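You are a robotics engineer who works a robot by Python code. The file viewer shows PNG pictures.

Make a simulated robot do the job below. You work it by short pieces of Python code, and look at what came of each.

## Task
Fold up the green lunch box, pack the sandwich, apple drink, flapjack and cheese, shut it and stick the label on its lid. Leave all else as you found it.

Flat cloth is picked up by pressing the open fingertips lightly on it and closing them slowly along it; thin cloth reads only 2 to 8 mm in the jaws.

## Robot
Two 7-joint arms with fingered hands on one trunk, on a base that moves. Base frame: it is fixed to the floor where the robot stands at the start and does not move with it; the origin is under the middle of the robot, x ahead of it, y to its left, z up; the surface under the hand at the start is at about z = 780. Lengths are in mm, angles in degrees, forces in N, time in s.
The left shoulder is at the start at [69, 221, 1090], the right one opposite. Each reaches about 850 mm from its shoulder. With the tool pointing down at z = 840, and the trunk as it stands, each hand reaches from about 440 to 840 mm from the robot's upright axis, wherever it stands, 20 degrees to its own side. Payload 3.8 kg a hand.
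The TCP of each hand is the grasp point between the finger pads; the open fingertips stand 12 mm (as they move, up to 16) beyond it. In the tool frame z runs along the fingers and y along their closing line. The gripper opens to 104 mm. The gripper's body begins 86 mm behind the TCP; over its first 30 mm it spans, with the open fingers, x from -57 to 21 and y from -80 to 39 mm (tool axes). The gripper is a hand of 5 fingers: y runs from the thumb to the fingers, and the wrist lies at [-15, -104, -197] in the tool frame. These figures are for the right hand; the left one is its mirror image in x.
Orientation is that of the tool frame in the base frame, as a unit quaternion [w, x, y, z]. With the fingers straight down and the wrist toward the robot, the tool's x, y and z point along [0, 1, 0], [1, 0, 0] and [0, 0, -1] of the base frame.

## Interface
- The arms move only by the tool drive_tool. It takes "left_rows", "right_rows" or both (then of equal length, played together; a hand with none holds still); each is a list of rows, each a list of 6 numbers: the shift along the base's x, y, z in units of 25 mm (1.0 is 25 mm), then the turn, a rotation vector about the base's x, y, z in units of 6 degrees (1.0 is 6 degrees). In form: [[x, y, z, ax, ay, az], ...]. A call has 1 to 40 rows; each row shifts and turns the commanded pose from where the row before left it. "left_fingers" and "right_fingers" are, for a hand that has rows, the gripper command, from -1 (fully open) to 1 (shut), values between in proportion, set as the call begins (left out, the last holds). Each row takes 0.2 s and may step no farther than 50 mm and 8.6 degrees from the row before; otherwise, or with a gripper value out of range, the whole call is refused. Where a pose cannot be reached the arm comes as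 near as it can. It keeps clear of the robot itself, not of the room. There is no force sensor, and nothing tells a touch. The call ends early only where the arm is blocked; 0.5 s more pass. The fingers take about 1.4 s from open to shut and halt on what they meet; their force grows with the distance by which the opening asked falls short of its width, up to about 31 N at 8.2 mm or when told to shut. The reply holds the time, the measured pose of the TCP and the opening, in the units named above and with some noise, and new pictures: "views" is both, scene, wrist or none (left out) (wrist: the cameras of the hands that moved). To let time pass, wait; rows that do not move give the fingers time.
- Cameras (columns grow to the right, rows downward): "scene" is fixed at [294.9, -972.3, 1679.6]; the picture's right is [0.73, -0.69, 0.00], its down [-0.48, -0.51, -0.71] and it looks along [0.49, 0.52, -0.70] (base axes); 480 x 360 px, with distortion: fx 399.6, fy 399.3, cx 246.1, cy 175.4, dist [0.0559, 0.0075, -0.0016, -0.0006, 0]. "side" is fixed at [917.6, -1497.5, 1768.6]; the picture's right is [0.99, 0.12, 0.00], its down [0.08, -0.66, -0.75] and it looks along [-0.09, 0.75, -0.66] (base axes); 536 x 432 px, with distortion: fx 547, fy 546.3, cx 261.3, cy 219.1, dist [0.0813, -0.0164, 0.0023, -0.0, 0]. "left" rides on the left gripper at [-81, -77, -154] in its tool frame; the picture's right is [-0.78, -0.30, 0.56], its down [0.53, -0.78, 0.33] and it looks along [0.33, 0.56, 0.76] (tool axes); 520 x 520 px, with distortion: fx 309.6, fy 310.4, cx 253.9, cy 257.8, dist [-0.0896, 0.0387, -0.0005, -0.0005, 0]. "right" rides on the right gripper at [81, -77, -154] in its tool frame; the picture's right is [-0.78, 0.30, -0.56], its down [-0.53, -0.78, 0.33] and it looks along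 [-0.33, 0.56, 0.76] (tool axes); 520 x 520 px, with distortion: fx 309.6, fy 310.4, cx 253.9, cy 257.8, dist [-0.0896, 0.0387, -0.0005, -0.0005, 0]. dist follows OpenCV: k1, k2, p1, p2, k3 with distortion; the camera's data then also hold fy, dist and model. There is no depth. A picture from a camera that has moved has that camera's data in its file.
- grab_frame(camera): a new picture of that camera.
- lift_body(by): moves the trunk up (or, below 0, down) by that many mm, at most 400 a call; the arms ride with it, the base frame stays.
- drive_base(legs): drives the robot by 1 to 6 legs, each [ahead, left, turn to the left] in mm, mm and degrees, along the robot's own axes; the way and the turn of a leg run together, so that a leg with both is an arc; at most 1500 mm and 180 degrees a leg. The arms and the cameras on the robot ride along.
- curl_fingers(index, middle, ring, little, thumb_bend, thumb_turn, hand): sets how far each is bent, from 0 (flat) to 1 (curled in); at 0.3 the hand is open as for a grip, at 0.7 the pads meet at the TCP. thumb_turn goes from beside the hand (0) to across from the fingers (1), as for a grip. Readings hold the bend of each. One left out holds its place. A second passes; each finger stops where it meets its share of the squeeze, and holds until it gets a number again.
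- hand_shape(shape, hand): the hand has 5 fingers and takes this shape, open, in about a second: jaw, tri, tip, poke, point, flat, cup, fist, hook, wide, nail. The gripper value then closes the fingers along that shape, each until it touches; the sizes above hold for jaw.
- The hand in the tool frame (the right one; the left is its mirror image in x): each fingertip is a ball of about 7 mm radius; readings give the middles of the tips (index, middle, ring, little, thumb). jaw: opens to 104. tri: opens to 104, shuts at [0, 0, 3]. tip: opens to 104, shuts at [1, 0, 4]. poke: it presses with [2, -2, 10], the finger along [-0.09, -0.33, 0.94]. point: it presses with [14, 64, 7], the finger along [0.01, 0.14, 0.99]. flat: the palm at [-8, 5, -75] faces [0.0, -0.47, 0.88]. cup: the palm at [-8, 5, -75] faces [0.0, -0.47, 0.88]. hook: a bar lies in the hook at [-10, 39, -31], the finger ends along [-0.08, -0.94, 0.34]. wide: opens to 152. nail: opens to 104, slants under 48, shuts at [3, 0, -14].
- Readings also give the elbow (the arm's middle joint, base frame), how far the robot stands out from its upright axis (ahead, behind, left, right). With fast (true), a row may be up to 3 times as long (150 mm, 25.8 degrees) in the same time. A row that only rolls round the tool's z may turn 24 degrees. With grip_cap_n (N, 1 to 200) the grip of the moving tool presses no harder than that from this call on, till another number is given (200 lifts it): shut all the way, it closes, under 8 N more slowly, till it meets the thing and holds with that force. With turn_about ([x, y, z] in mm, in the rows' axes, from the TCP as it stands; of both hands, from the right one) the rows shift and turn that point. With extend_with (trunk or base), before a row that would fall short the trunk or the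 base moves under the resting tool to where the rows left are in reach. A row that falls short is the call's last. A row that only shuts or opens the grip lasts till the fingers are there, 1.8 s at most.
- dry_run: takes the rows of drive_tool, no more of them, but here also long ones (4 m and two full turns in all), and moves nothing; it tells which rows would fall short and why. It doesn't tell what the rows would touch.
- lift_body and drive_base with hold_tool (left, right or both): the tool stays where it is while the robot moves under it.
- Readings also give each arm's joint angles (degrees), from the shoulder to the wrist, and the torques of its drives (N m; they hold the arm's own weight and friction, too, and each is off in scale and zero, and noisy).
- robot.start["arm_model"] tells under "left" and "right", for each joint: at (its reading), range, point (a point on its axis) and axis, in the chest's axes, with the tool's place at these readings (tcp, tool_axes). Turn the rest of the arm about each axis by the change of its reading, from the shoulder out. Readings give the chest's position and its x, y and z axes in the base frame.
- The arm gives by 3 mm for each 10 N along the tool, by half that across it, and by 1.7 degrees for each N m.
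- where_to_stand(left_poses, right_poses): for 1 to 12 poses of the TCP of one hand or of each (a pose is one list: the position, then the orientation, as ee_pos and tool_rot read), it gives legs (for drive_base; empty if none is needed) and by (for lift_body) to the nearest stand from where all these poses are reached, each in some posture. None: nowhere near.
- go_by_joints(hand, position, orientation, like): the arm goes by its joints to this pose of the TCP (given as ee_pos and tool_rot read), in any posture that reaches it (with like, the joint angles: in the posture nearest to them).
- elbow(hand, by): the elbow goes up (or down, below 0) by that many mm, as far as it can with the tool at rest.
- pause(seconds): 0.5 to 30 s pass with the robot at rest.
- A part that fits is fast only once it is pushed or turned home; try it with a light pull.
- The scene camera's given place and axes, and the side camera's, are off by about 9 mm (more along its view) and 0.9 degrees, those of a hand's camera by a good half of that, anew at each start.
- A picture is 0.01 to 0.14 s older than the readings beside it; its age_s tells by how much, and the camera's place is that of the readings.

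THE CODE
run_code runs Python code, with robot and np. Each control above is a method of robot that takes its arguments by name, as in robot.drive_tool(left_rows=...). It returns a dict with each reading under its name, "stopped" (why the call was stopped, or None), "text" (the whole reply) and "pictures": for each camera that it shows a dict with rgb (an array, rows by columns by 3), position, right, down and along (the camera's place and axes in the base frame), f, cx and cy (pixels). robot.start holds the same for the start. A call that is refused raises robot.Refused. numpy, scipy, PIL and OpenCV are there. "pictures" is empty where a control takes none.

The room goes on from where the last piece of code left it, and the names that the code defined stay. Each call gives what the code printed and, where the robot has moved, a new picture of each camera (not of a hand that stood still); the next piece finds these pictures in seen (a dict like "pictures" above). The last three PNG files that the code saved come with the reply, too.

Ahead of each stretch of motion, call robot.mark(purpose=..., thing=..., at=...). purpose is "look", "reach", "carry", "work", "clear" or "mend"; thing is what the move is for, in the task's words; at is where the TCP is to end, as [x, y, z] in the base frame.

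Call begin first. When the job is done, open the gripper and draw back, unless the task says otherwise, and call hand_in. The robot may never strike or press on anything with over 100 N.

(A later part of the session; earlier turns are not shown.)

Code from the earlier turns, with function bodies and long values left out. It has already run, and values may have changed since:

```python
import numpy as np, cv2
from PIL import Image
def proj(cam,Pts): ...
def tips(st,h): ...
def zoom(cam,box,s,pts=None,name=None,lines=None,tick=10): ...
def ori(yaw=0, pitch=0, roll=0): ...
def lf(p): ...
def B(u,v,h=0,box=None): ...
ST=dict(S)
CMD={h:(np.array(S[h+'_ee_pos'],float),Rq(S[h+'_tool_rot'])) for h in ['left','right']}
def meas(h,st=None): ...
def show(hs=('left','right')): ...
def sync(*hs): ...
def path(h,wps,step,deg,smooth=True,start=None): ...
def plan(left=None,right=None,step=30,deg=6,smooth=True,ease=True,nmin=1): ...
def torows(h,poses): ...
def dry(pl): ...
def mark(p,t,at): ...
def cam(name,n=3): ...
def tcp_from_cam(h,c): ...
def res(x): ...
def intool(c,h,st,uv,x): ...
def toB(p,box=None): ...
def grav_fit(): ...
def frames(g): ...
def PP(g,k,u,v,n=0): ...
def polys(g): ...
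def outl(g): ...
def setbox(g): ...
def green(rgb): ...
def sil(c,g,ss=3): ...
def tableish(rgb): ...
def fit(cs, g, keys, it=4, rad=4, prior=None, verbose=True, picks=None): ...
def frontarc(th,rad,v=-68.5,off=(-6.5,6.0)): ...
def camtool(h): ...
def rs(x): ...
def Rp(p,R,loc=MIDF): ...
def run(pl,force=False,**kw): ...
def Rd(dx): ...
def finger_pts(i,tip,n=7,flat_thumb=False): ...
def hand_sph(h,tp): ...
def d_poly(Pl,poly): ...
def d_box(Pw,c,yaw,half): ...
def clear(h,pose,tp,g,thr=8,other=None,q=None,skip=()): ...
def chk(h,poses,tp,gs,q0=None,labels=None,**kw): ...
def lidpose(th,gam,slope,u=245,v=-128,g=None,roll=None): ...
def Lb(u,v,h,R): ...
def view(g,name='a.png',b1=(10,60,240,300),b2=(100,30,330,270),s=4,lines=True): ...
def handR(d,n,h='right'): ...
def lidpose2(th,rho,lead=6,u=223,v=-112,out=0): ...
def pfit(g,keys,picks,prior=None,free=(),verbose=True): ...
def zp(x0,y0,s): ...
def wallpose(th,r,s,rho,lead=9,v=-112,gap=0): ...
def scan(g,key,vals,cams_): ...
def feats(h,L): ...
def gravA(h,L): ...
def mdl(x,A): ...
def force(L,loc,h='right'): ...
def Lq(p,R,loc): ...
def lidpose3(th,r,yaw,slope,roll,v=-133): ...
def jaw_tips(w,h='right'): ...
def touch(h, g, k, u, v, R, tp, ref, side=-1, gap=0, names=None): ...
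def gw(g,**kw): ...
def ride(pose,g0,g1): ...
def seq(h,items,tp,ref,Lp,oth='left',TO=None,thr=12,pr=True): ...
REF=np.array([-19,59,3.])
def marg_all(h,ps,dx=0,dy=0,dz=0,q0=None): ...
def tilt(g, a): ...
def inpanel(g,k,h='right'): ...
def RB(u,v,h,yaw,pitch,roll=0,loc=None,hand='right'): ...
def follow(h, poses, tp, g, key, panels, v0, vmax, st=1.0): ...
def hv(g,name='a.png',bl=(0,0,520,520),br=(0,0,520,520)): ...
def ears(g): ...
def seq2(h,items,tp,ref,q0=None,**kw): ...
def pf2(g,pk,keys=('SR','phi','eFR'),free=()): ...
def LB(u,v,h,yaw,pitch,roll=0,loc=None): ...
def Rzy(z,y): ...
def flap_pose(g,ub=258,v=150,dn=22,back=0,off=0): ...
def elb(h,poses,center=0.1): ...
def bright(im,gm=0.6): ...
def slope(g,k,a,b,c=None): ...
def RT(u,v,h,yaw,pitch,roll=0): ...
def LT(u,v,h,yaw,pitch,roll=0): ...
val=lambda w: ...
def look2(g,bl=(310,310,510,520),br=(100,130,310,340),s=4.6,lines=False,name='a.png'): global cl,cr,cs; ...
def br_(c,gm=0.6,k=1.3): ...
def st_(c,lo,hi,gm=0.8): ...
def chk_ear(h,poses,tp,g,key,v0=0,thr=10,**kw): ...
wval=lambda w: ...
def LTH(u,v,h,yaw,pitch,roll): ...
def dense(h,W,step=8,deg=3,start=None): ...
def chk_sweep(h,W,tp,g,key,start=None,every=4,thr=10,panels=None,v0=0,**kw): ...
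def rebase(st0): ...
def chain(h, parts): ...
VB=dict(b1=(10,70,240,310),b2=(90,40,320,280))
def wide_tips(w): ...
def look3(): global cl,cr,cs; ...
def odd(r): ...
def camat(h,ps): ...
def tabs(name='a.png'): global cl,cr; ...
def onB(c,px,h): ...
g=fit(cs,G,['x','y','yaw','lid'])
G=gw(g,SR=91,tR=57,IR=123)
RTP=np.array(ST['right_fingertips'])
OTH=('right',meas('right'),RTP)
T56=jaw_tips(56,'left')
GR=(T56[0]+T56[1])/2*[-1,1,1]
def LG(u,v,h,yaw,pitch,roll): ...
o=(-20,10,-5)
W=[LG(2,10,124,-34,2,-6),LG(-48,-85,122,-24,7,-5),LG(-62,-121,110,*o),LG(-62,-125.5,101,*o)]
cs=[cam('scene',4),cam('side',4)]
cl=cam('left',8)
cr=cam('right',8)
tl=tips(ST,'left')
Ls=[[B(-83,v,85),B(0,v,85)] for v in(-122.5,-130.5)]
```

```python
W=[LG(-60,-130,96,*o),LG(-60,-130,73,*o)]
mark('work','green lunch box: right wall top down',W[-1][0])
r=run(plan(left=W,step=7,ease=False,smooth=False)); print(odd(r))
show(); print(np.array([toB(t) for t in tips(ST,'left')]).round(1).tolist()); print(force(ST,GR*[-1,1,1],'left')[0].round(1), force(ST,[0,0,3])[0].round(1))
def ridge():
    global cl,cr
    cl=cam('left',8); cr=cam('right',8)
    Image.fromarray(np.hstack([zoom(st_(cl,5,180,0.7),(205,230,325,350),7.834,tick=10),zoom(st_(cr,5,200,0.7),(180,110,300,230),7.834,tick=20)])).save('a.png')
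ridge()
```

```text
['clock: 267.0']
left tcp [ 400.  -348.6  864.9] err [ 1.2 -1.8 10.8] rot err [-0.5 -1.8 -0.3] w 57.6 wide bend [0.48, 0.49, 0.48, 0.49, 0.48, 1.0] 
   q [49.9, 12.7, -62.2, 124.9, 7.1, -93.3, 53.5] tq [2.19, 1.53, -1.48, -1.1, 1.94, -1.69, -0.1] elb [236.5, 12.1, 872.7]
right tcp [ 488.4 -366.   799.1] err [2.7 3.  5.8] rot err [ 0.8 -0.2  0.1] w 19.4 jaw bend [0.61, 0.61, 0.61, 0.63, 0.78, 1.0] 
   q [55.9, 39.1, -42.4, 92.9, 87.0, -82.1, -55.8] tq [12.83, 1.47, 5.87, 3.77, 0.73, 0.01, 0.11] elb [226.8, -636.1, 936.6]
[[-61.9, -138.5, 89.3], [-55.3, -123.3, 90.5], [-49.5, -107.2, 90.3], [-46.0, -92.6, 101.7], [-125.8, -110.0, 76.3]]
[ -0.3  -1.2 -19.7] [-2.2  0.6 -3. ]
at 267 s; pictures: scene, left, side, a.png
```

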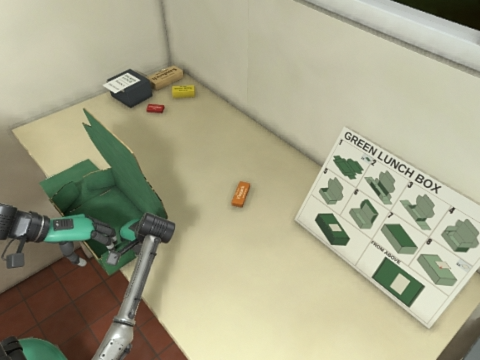

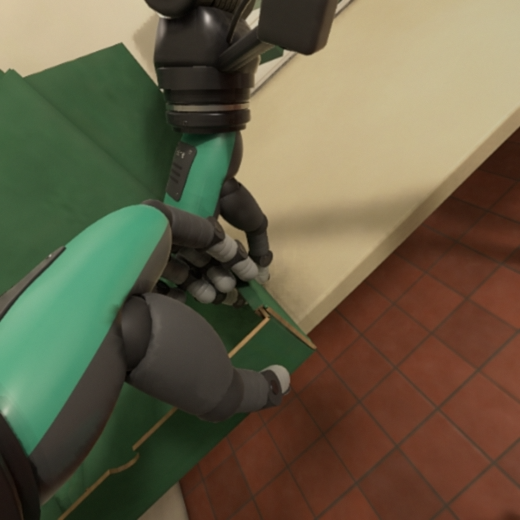

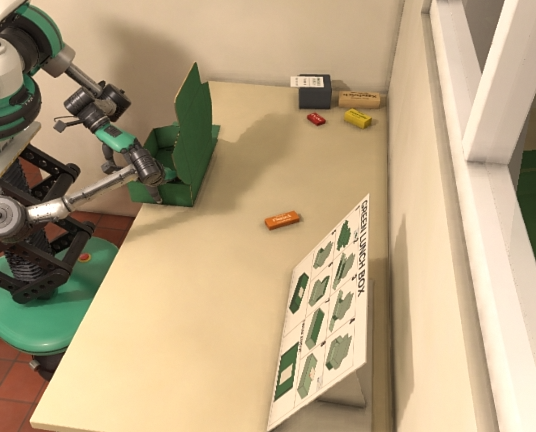

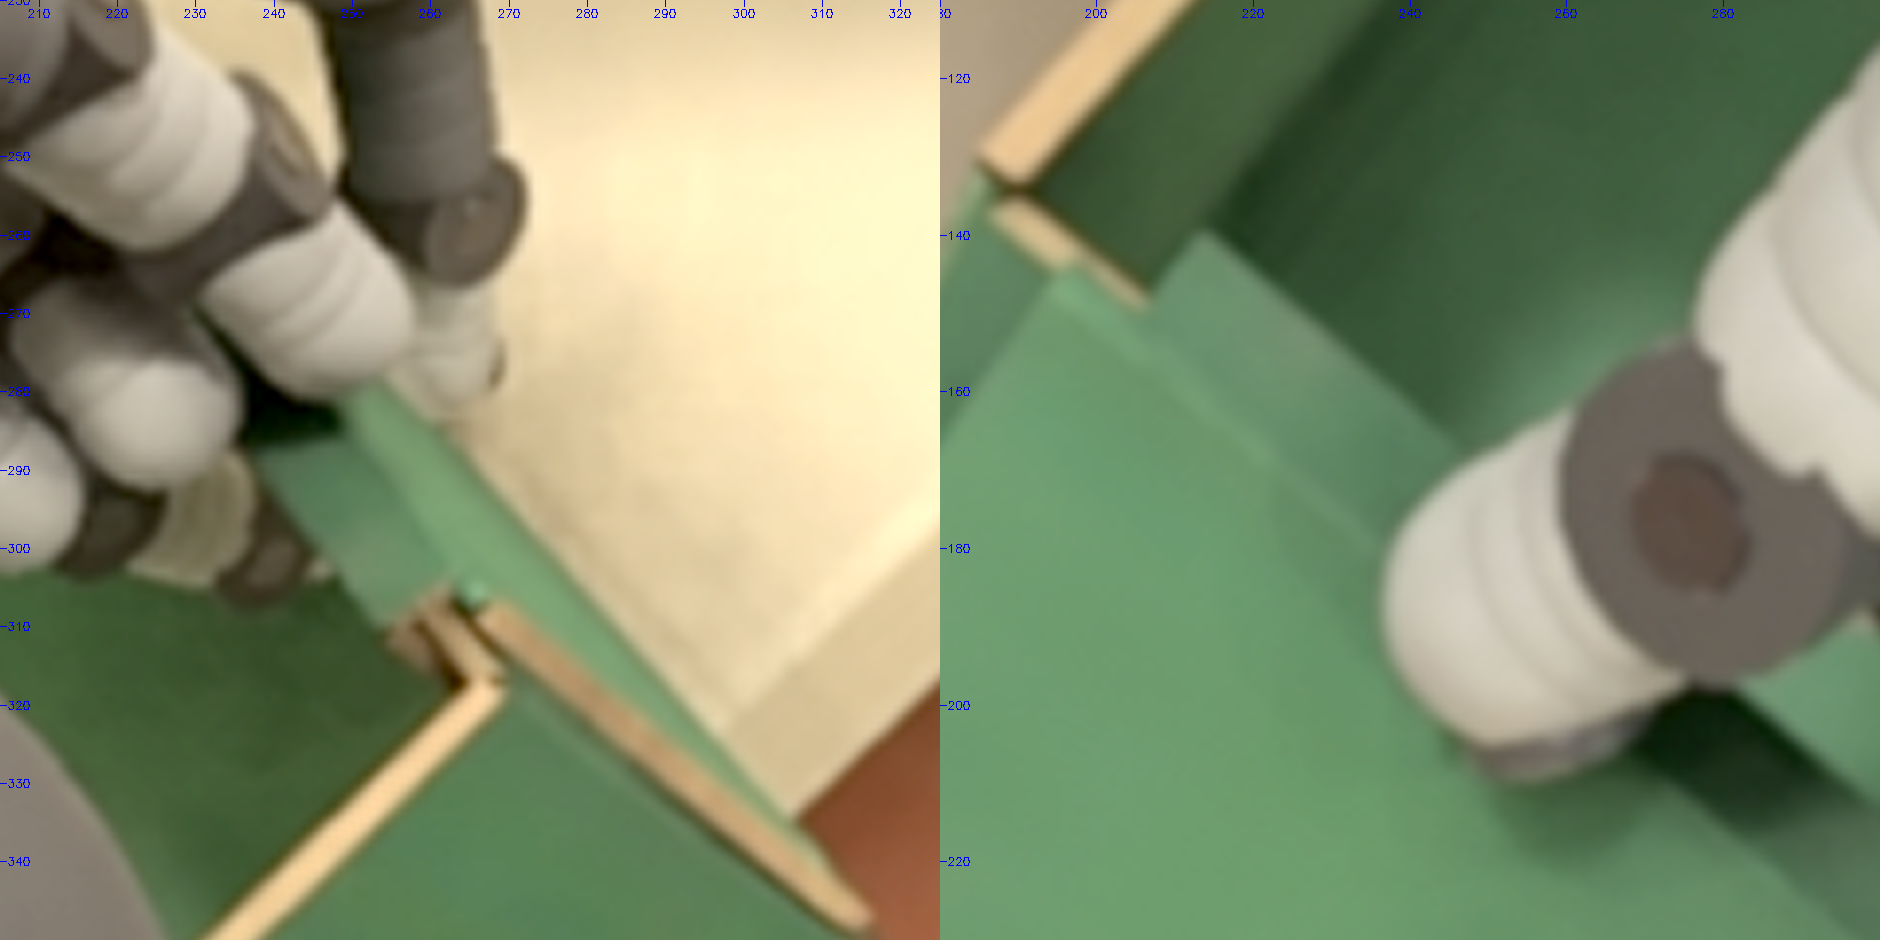

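```python
W=[LG(-60,-130,62,*o)]
mark('work','green lunch box: right wall top down',W[-1][0])
r=run(plan(left=W,step=6,ease=False,smooth=False)); print(odd(r))
show(); print(np.array([toB(t) for t in tips(ST,'left')]).round(1).tolist()); print(force(ST,GR*[-1,1,1],'left')[0].round(1), force(ST,[0,0,3])[0].round(1))
ridge()
```

```text
['clock: 267.9']
left tcp [ 399.  -349.   863.1] err [ 0.2 -2.2 20. ] rot err [-1.2 -3.3 -0.3] w 56.9 wide bend [0.48, 0.49, 0.48, 0.49, 0.48, 1.0] 
   q [49.3, 13.2, -62.9, 125.1, 5.3, -91.7, 54.0] tq [-3.96, 5.1, -5.18, -6.14, 3.92, -3.33, -0.14] elb [233.7, 15.9, 867.9]
right tcp [ 488.2 -366.2  799.6] err [2.5 2.8 6.3] rot err [ 0.7 -0.3  0.1] w 17.4 jaw bend [0.6, 0.61, 0.61, 0.63, 0.77, 1.0] 
   q [55.8, 39.1, -42.5, 92.8, 86.9, -82.1, -55.9] tq [13.02, 1.0, 5.9, 3.94, 1.1, -0.09, 0.13] elb [226.8, -636.1, 936.6]
[[-63.0, -138.8, 88.5], [-57.6, -123.8, 88.1], [-50.6, -107.6, 89.4], [-47.4, -92.8, 100.7], [-126.5, -110.6, 73.6]]
[  1.3  -3.1 -34.7] [-3.2  1.1 -2.1]
at 268 s; pictures: scene, side, a.png
```

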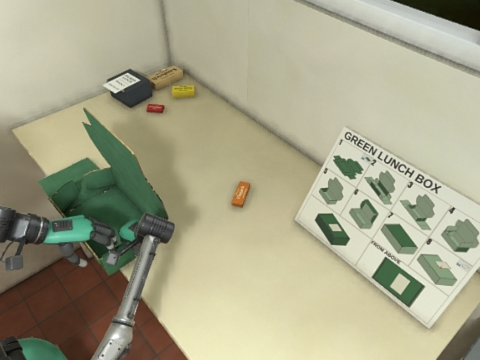

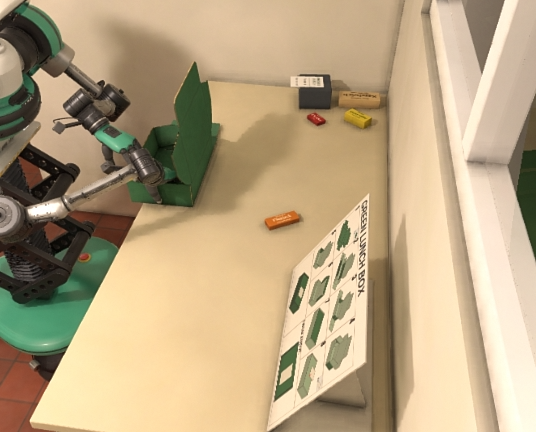

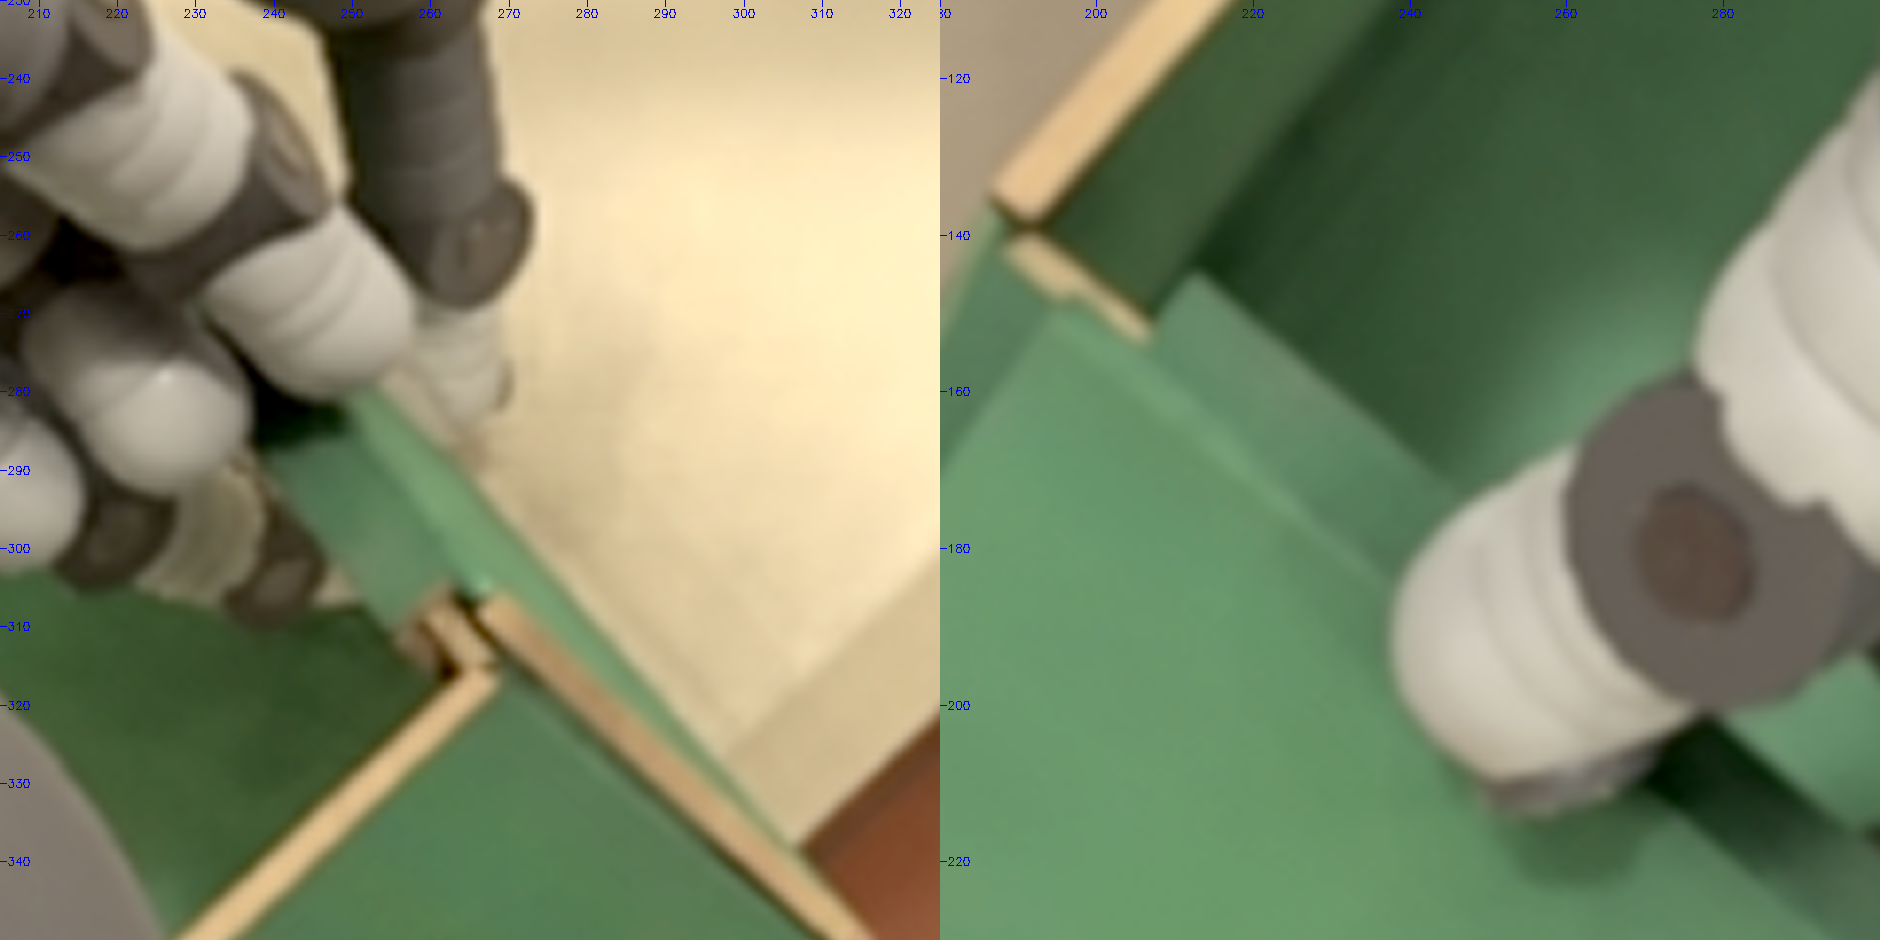

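```python
W=[LG(-60,-128,100,*o),LG(-50,-90,122,-24,7,-5),LG(0,10,124,-34,2,-6),LT(-26,104,104,-42,0,-8)]
mark('clear','green lunch box: right wall',W[-1][0])
run(plan(left=W,step=32,deg=7),left_fingers=wval(104))
show(); cs=[cam('scene',5),cam('side',5)]
g=fit(cs,gw(G,F=85.5,K=87,tR=88,IR=92,SR=90),['x','y','yaw','lid'])
tabs()
```

```text
left tcp [ 469.9 -125.5  881.9] err [ 0.5 -1.9 -1.4] rot err [ 0.1  0.2 -0. ] w 98.8 wide bend [0.31, 0.3, 0.3, 0.33, 0.34, 0.97] 
   q [47.0, 42.7, -27.1, 117.0, 66.3, -83.1, 5.9] tq [12.36, 3.12, 5.81, 3.36, -0.02, 0.85, 0.02] elb [199.2, 161.7, 924.5]
right tcp [ 488.8 -365.9  798.9] err [3.1 3.1 5.6] rot err [ 0.8 -0.1  0.2] w 16.8 jaw bend [0.6, 0.6, 0.61, 0.63, 0.76, 1.0] 
   q [55.9, 39.2, -42.4, 93.1, 87.1, -82.2, -55.7] tq [13.12, 1.97, 6.08, 3.05, 0.31, 0.27, 0.03] elb [228.3, -633.5, 934.2]
355 edge pts, med 0.49 {'x': 495.6, 'y': -227.7, 'yaw': -0.4, 'lid': 10.4}
at 271 s; pictures: scene, left, side, a.png
```

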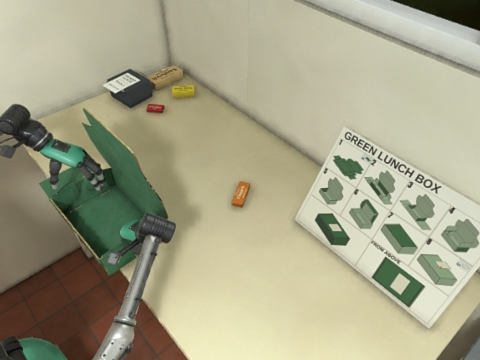

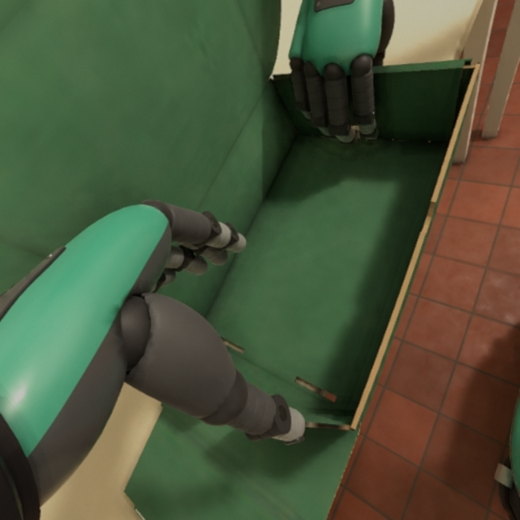

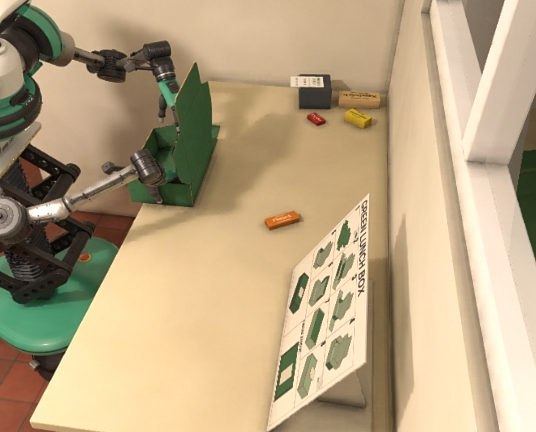

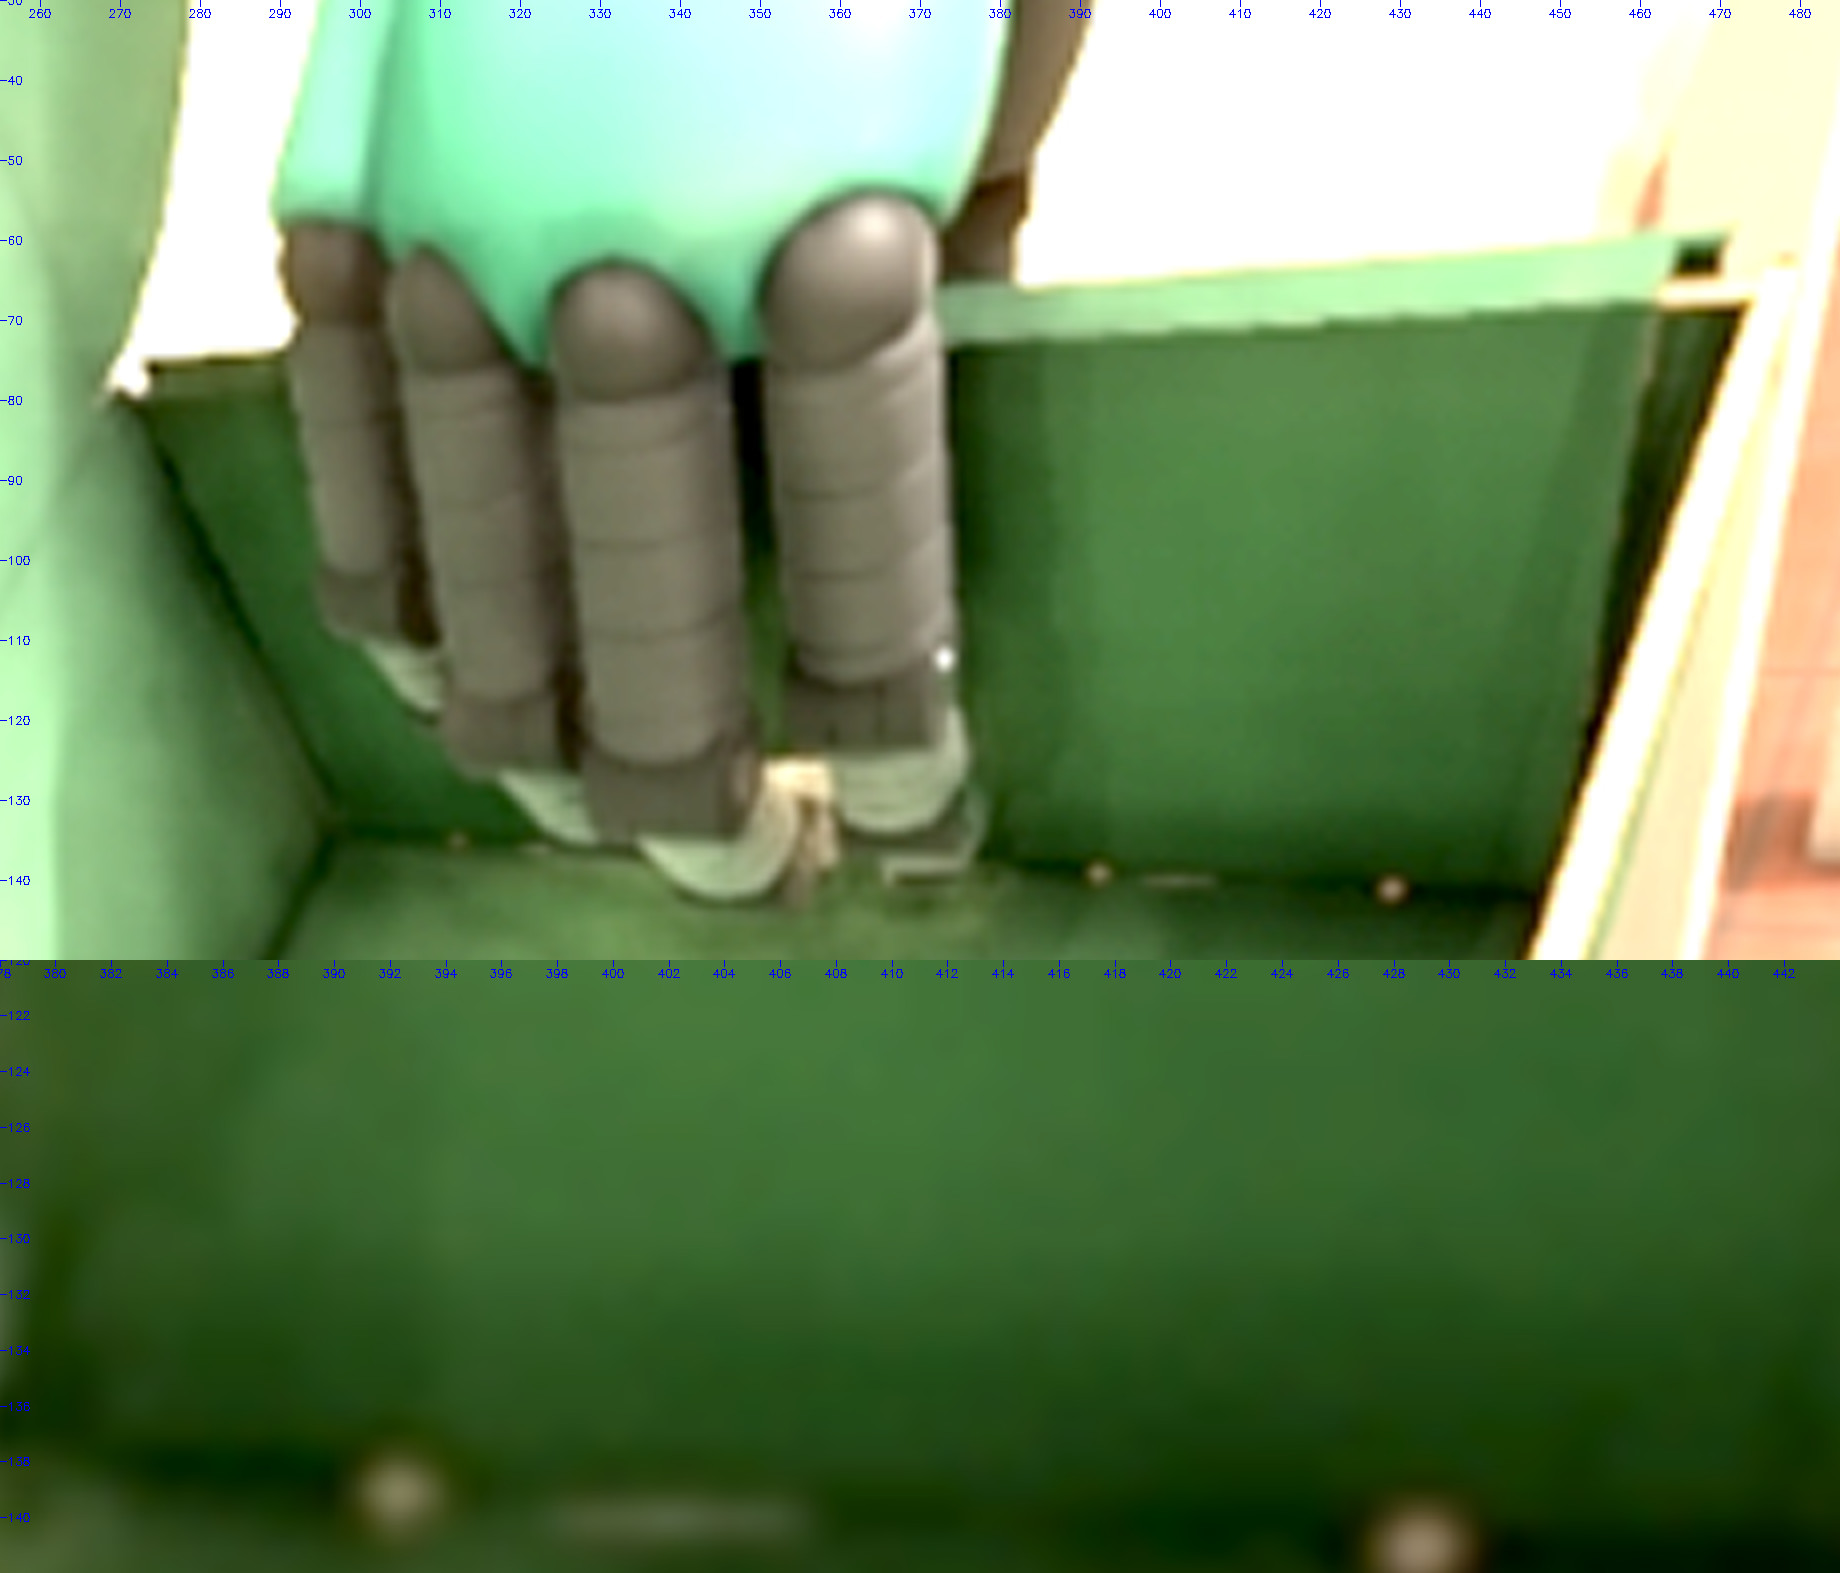

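```python
G=gw(g,eKL=64,eFL=65); setbox(G)
cl=cam('left'); cr=cam('right')
print(proj(cl,PP(G,'eFL',-158,187.5)).round(0))
TLo=jaw_tips(104,'left'); TRo=jaw_tips(104)
by=G['yaw']
def LS(S,u,d,yaw,pitch,gap=0,phi=0): return touch('left',gw(G,SL=S,tL=phi/2,IL=phi/2),'IL',u,d,ori(yaw+by,pitch,0),TLo,REF,-1,gap)
PRE=LS(0,-64,258,-20,98,gap=10)
print(toB(PRE[0]).round(0))
WL=[LT(-52,170,122,-42,6,-6),LT(-105,280,100,-36,38,0),LT(-128,300,10,-26,72,0),LT(-100,278,-66,-21,94,0),PRE]
D=dense('left',WL,35,9); chk('left',D,TLo,G,thr=20); print(elb('left',D))
WR=[RT(-9,-124,60,90,0),RT(-12,-100,108,90,0),RT(-18,70,112,90,0),RT(-19,120,92,90,0),RT(-19,122,50,90,0)]
D=dense('right',WR,35,9); chk('right',D,TRo,G,thr=16); print(elb('right',D))
```

```text
[257. 418.]
[-66. 238. -81.]
0 ok m22(j4) 
1 ok m18(j4) 
2 ok m13(j4) 
3 ok m10(j4) 
4 ok m11(j4) 
5 ok m12(j4) 
6 ok m15(j4) 
7 ok m21(j4) 
8 ok m20(j2) 
9 ok m16(j2) 
10 ok m14(j2) 
11 ok m14(j2) IL/mid8:10
12 ok m14(j2) IL/ring8:8
13 ok m12(j2) IL/mid7:11 table/ring8:9
200/946(m22) 230/971(m18) 256/1010(m13) 219/937(m10) 168/891(m11) 114/861(m12) 61/841(m15) 15/830(m21) -17/823(m20) -38/816(m16) -48/806(m14) -50/799(m14) -50/799(m14) -55/801(m12)
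0 ok m33(j6) 
1 ok m33(j6) 
2 ok m33(j6) 
3 ok m35(j6) 
4 ok m37(j6) 
5 ok m39(j6) tuck/wrist:14
6 ok m41(j6) tuck/wrist:14
7 ok m41(j2) tuck/wrist:15
8 ok m35(j2) 
9 ok m33(j2) eFL/idx8:15
10 ok m32(j2) eFL/idx8:10 eKL/lit8:8
-643/951(m33) -643/969(m33) -640/986(m33) -630/993(m35) -613/998(m37) -591/1002(m39) -564/1007(m41) -537/1013(m41) -507/1015(m35) -492/1010(m33) -491/994(m32)
at 271 s; pictures: none, as the robot has not moved
```

```python
import time, inspect
print({k:(round(v,1) if isinstance(v,float) else v) for k,v in G.items()})
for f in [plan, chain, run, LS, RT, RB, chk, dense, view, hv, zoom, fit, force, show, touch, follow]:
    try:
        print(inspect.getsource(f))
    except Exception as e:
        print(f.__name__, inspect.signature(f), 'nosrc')
print(len(WR), len(WL))
for w in WR: print(np.round(toB(w[0]),1), np.round(w[0],1))
for w in WL: print(np.round(toB(w[0]),1), np.round(w[0],1))
show(['left','right'])
```

```text
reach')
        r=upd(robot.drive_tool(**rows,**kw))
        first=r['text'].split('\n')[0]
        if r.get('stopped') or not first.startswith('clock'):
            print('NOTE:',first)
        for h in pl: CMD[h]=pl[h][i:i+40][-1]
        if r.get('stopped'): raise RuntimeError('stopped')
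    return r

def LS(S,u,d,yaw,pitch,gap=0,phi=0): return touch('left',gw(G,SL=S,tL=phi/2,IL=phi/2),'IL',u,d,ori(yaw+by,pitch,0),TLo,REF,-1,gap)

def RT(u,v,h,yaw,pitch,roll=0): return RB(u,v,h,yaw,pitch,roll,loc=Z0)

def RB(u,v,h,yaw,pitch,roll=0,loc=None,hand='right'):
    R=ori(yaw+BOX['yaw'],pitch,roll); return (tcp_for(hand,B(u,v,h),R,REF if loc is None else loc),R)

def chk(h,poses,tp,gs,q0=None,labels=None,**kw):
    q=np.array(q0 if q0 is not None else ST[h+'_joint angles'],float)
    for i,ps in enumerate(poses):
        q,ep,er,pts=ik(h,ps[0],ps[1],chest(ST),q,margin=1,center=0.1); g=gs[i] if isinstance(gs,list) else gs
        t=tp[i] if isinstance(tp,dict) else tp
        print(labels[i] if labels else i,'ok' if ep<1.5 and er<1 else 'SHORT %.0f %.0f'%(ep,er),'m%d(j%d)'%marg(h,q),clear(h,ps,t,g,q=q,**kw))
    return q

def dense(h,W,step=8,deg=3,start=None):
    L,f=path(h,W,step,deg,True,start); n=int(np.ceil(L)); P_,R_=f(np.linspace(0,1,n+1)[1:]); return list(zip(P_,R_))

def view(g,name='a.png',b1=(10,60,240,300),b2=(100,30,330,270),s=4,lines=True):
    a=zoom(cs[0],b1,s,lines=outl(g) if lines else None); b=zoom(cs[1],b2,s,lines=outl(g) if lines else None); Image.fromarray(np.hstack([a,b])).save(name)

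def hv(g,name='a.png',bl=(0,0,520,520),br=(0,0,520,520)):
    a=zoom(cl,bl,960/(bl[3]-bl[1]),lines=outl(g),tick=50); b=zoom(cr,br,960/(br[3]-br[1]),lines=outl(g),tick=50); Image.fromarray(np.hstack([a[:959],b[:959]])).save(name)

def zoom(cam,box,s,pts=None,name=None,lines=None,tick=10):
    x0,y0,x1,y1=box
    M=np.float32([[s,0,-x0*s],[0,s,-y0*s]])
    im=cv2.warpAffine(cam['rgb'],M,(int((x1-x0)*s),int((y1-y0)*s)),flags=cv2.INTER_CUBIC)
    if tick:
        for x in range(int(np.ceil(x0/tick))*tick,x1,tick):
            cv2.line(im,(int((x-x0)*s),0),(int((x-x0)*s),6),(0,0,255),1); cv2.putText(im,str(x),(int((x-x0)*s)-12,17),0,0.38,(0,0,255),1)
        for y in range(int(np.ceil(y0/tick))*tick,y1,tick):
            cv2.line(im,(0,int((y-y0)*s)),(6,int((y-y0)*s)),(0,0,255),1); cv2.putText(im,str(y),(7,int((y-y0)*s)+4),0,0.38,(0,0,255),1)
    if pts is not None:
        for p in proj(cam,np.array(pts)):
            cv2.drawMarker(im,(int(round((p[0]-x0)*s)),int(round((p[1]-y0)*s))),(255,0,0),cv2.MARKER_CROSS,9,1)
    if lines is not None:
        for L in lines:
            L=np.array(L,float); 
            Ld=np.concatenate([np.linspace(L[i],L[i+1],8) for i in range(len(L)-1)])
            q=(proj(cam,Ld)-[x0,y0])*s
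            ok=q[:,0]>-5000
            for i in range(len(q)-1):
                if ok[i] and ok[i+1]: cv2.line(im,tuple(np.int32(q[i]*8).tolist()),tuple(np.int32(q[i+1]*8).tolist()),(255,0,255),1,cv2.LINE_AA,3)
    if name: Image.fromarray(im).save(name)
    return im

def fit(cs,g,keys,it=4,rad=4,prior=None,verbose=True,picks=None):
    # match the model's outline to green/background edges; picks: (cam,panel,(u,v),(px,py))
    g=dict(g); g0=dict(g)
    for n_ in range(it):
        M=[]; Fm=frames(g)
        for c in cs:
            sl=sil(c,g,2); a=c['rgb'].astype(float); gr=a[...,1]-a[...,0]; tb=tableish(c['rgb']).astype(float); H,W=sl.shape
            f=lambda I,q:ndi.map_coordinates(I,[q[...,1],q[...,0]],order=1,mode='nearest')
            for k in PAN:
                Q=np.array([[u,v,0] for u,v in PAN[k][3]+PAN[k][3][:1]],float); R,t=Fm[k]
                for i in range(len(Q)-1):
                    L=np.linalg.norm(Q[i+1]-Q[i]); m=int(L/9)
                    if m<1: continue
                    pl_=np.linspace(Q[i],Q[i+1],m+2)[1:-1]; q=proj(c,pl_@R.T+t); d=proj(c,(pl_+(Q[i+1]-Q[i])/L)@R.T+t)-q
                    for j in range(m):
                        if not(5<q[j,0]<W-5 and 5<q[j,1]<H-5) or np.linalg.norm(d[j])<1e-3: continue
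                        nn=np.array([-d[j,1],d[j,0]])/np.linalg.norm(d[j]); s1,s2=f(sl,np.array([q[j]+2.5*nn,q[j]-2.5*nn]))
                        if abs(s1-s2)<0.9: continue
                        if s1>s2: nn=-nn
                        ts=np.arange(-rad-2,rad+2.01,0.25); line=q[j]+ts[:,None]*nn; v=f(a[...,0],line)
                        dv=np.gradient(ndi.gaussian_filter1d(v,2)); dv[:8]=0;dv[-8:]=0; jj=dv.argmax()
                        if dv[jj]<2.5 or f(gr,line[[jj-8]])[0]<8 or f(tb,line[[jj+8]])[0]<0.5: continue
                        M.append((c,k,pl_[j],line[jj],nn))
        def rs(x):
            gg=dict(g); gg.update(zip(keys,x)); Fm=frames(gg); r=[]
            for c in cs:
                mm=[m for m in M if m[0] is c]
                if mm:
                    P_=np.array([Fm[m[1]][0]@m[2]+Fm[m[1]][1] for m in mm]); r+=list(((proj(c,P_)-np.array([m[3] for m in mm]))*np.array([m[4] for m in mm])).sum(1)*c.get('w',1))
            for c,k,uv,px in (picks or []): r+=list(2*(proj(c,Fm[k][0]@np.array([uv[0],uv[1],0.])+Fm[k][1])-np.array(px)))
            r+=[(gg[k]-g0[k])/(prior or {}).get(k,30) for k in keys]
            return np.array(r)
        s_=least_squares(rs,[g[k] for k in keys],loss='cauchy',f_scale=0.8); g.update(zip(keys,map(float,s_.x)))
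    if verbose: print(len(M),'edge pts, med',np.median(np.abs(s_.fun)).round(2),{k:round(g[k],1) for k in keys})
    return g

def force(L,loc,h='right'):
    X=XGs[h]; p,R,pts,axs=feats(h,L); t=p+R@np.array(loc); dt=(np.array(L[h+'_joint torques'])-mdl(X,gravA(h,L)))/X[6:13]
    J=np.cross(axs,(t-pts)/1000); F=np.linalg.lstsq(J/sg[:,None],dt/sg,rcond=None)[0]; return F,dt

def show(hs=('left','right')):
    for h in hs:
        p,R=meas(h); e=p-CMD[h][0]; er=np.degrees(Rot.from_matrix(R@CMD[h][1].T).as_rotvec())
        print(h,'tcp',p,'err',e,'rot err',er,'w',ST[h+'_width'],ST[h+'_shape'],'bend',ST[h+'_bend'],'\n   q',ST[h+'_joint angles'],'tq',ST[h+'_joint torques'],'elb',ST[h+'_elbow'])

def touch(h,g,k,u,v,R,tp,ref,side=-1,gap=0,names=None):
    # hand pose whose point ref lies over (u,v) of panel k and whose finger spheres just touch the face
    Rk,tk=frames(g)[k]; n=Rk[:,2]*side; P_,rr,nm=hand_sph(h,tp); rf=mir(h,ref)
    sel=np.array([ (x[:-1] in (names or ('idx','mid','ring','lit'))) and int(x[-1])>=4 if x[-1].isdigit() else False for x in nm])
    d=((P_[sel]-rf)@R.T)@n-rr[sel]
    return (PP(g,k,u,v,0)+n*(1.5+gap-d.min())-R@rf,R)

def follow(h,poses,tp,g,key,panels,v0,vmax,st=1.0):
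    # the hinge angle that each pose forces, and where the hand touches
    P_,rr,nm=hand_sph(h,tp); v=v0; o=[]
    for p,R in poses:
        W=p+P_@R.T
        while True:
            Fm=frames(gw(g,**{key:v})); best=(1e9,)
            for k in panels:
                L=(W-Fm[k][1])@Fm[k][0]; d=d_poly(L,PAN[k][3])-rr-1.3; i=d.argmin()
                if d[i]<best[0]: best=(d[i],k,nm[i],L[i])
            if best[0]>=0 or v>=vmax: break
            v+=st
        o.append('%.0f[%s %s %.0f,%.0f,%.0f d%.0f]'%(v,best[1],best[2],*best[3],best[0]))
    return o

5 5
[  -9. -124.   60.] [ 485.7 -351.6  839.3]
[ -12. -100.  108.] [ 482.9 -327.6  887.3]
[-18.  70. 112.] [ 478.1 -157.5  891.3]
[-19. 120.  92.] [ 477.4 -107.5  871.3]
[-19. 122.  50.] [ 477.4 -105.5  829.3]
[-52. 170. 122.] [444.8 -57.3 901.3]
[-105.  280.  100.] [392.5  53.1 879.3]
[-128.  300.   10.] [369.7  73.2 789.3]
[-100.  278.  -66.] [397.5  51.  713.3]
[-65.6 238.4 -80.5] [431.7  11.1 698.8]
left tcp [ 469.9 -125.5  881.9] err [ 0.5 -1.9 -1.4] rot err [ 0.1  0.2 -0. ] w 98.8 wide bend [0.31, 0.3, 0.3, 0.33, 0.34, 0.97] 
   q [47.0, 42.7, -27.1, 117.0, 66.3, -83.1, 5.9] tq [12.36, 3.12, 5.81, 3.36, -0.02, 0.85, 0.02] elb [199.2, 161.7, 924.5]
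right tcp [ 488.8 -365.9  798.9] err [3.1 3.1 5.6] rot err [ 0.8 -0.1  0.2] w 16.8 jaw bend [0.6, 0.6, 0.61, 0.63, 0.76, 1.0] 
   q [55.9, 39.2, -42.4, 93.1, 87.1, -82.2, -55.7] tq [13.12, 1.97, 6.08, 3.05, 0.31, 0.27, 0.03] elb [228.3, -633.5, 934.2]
at 271 s; pictures: none, as the robot has not moved
```

```python
print({k:(round(v,1) if isinstance(v,float) else v) for k,v in G.items()})
cs=[cam('scene',3),cam('side',3)]; cl=cam('left'); cr=cam('right')
view(G,'a.png',**VB); hv(G,'b.png')
```

```text
{'x': 495.6, 'y': -227.7, 'z': 780.8, 'yaw': -0.4, 'rx': 0, 'ry': 0, 'F': 85.5, 'K': 87, 'lid': 10.4, 'tuck': 0.0, 'eFL': 65, 'eKL': 64, 'dL': 0, 'SL': 0.0, 'tL': 0.0, 'IL': 0.0, 'eFR': 91, 'eKR': 91, 'dR': 5, 'SR': 90, 'tR': 88, 'IR': 92}
at 271 s; pictures: a.png, b.png
```

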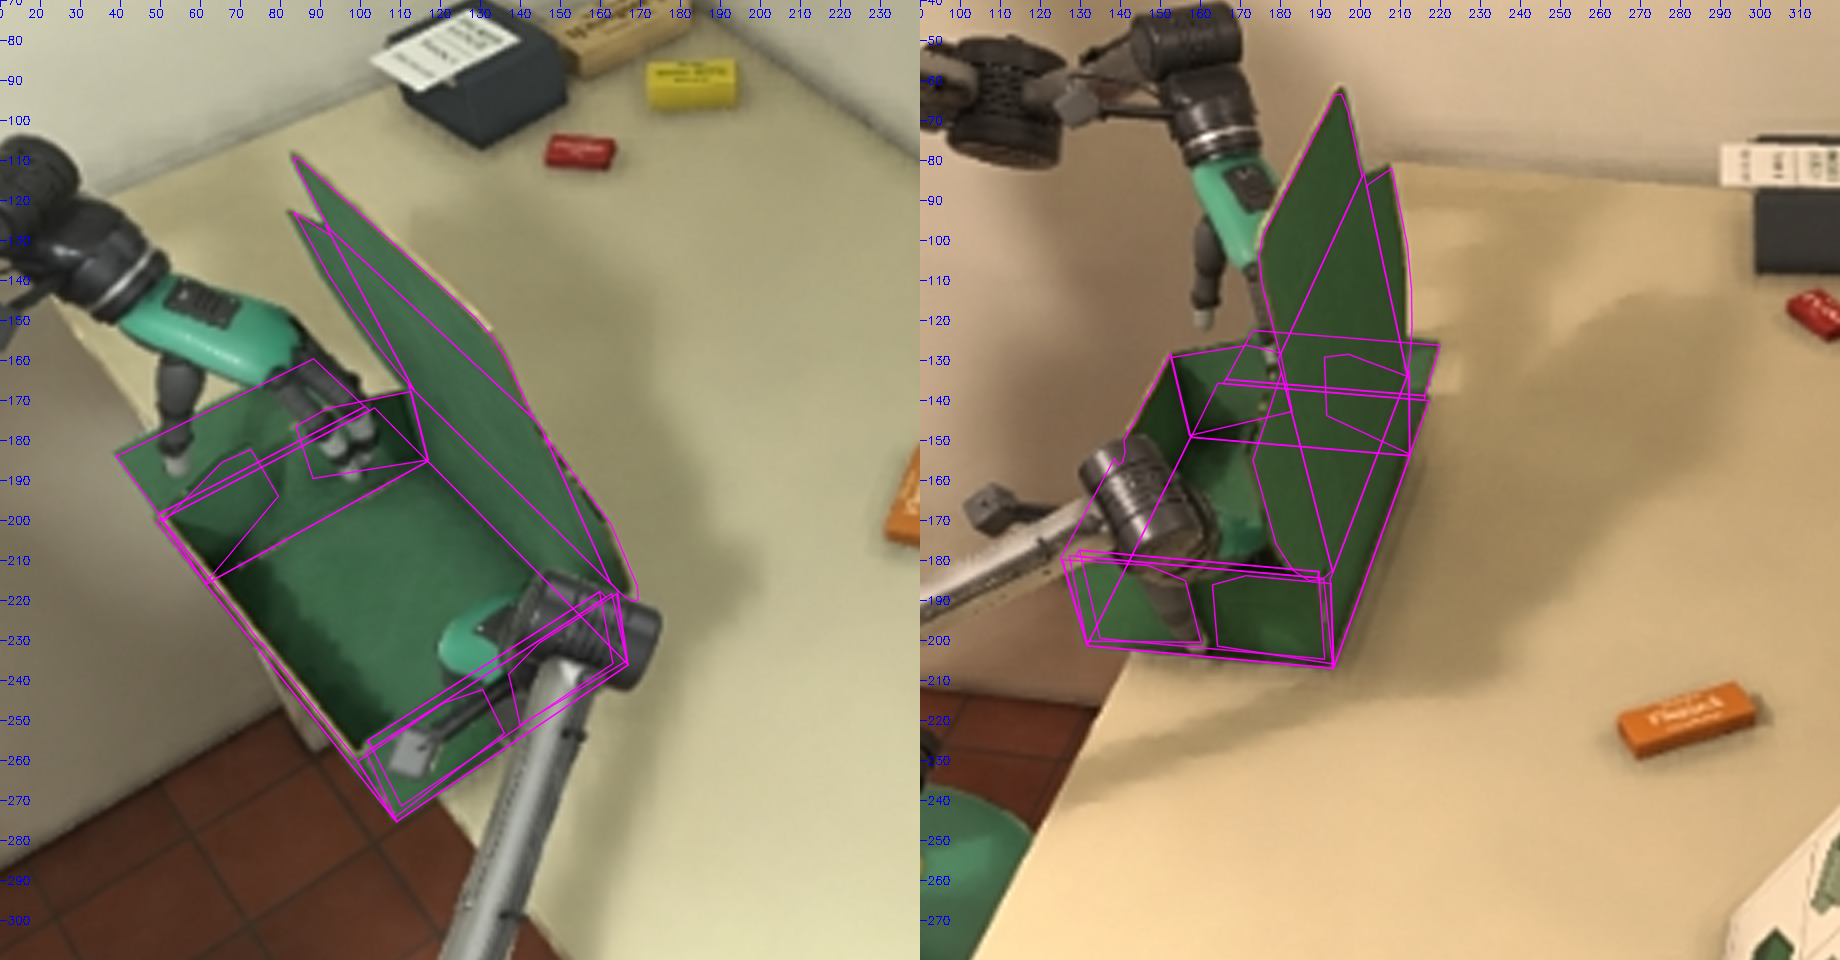

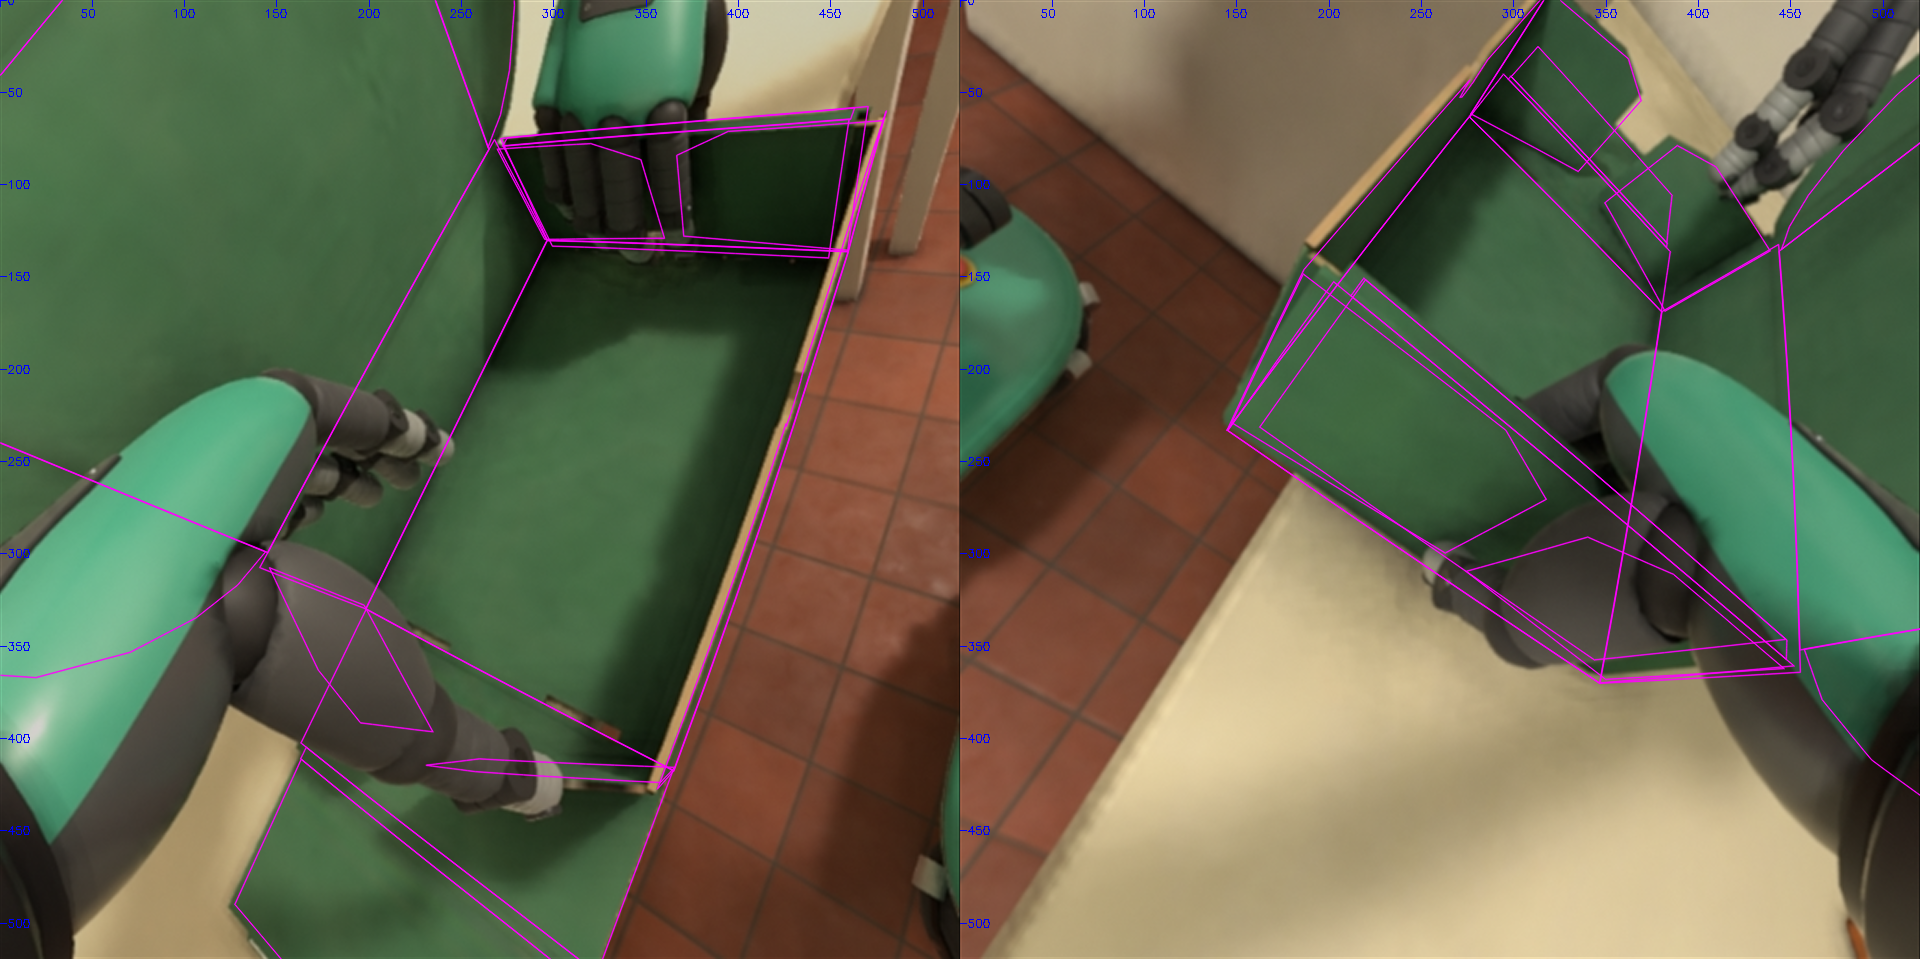

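```python
mark('clear','green lunch box, right side wall',WR[0][0])
p0,R0=CMD['right']
pl=chain('right',[([(p0+[1,1,5],R0)],dict(step=2.5,ease=False)),([(p0+[1,8,22],R0),WR[0]],dict(step=16))])
print(len(pl['right']))
r=run(pl,right_fingers=-1,grip_cap_n=200)
show(['right'])
tabs('b.png'); cs=[cam('scene',3),cam('side',3)]
G=fit(cs,G,['x','y','yaw','lid']); view(G,'a.png',**VB)
```

```text
7
right tcp [ 488.6 -348.1  843.8] err [2.9 3.5 4.5] rot err [ 0.6 -0.1  0.1] w 96.8 jaw bend [0.31, 0.3, 0.3, 0.34, 0.35, 0.98] 
   q [59.7, 37.8, -41.6, 96.3, 86.5, -84.5, -47.4] tq [14.42, 1.38, 7.51, 3.16, 0.68, 0.66, -0.01] elb [240.6, -629.4, 942.4]
379 edge pts, med 0.47 {'x': 495.3, 'y': -227.7, 'yaw': -0.3, 'lid': 10.2}
at 273 s; pictures: scene, right, side, b.png, a.png
```

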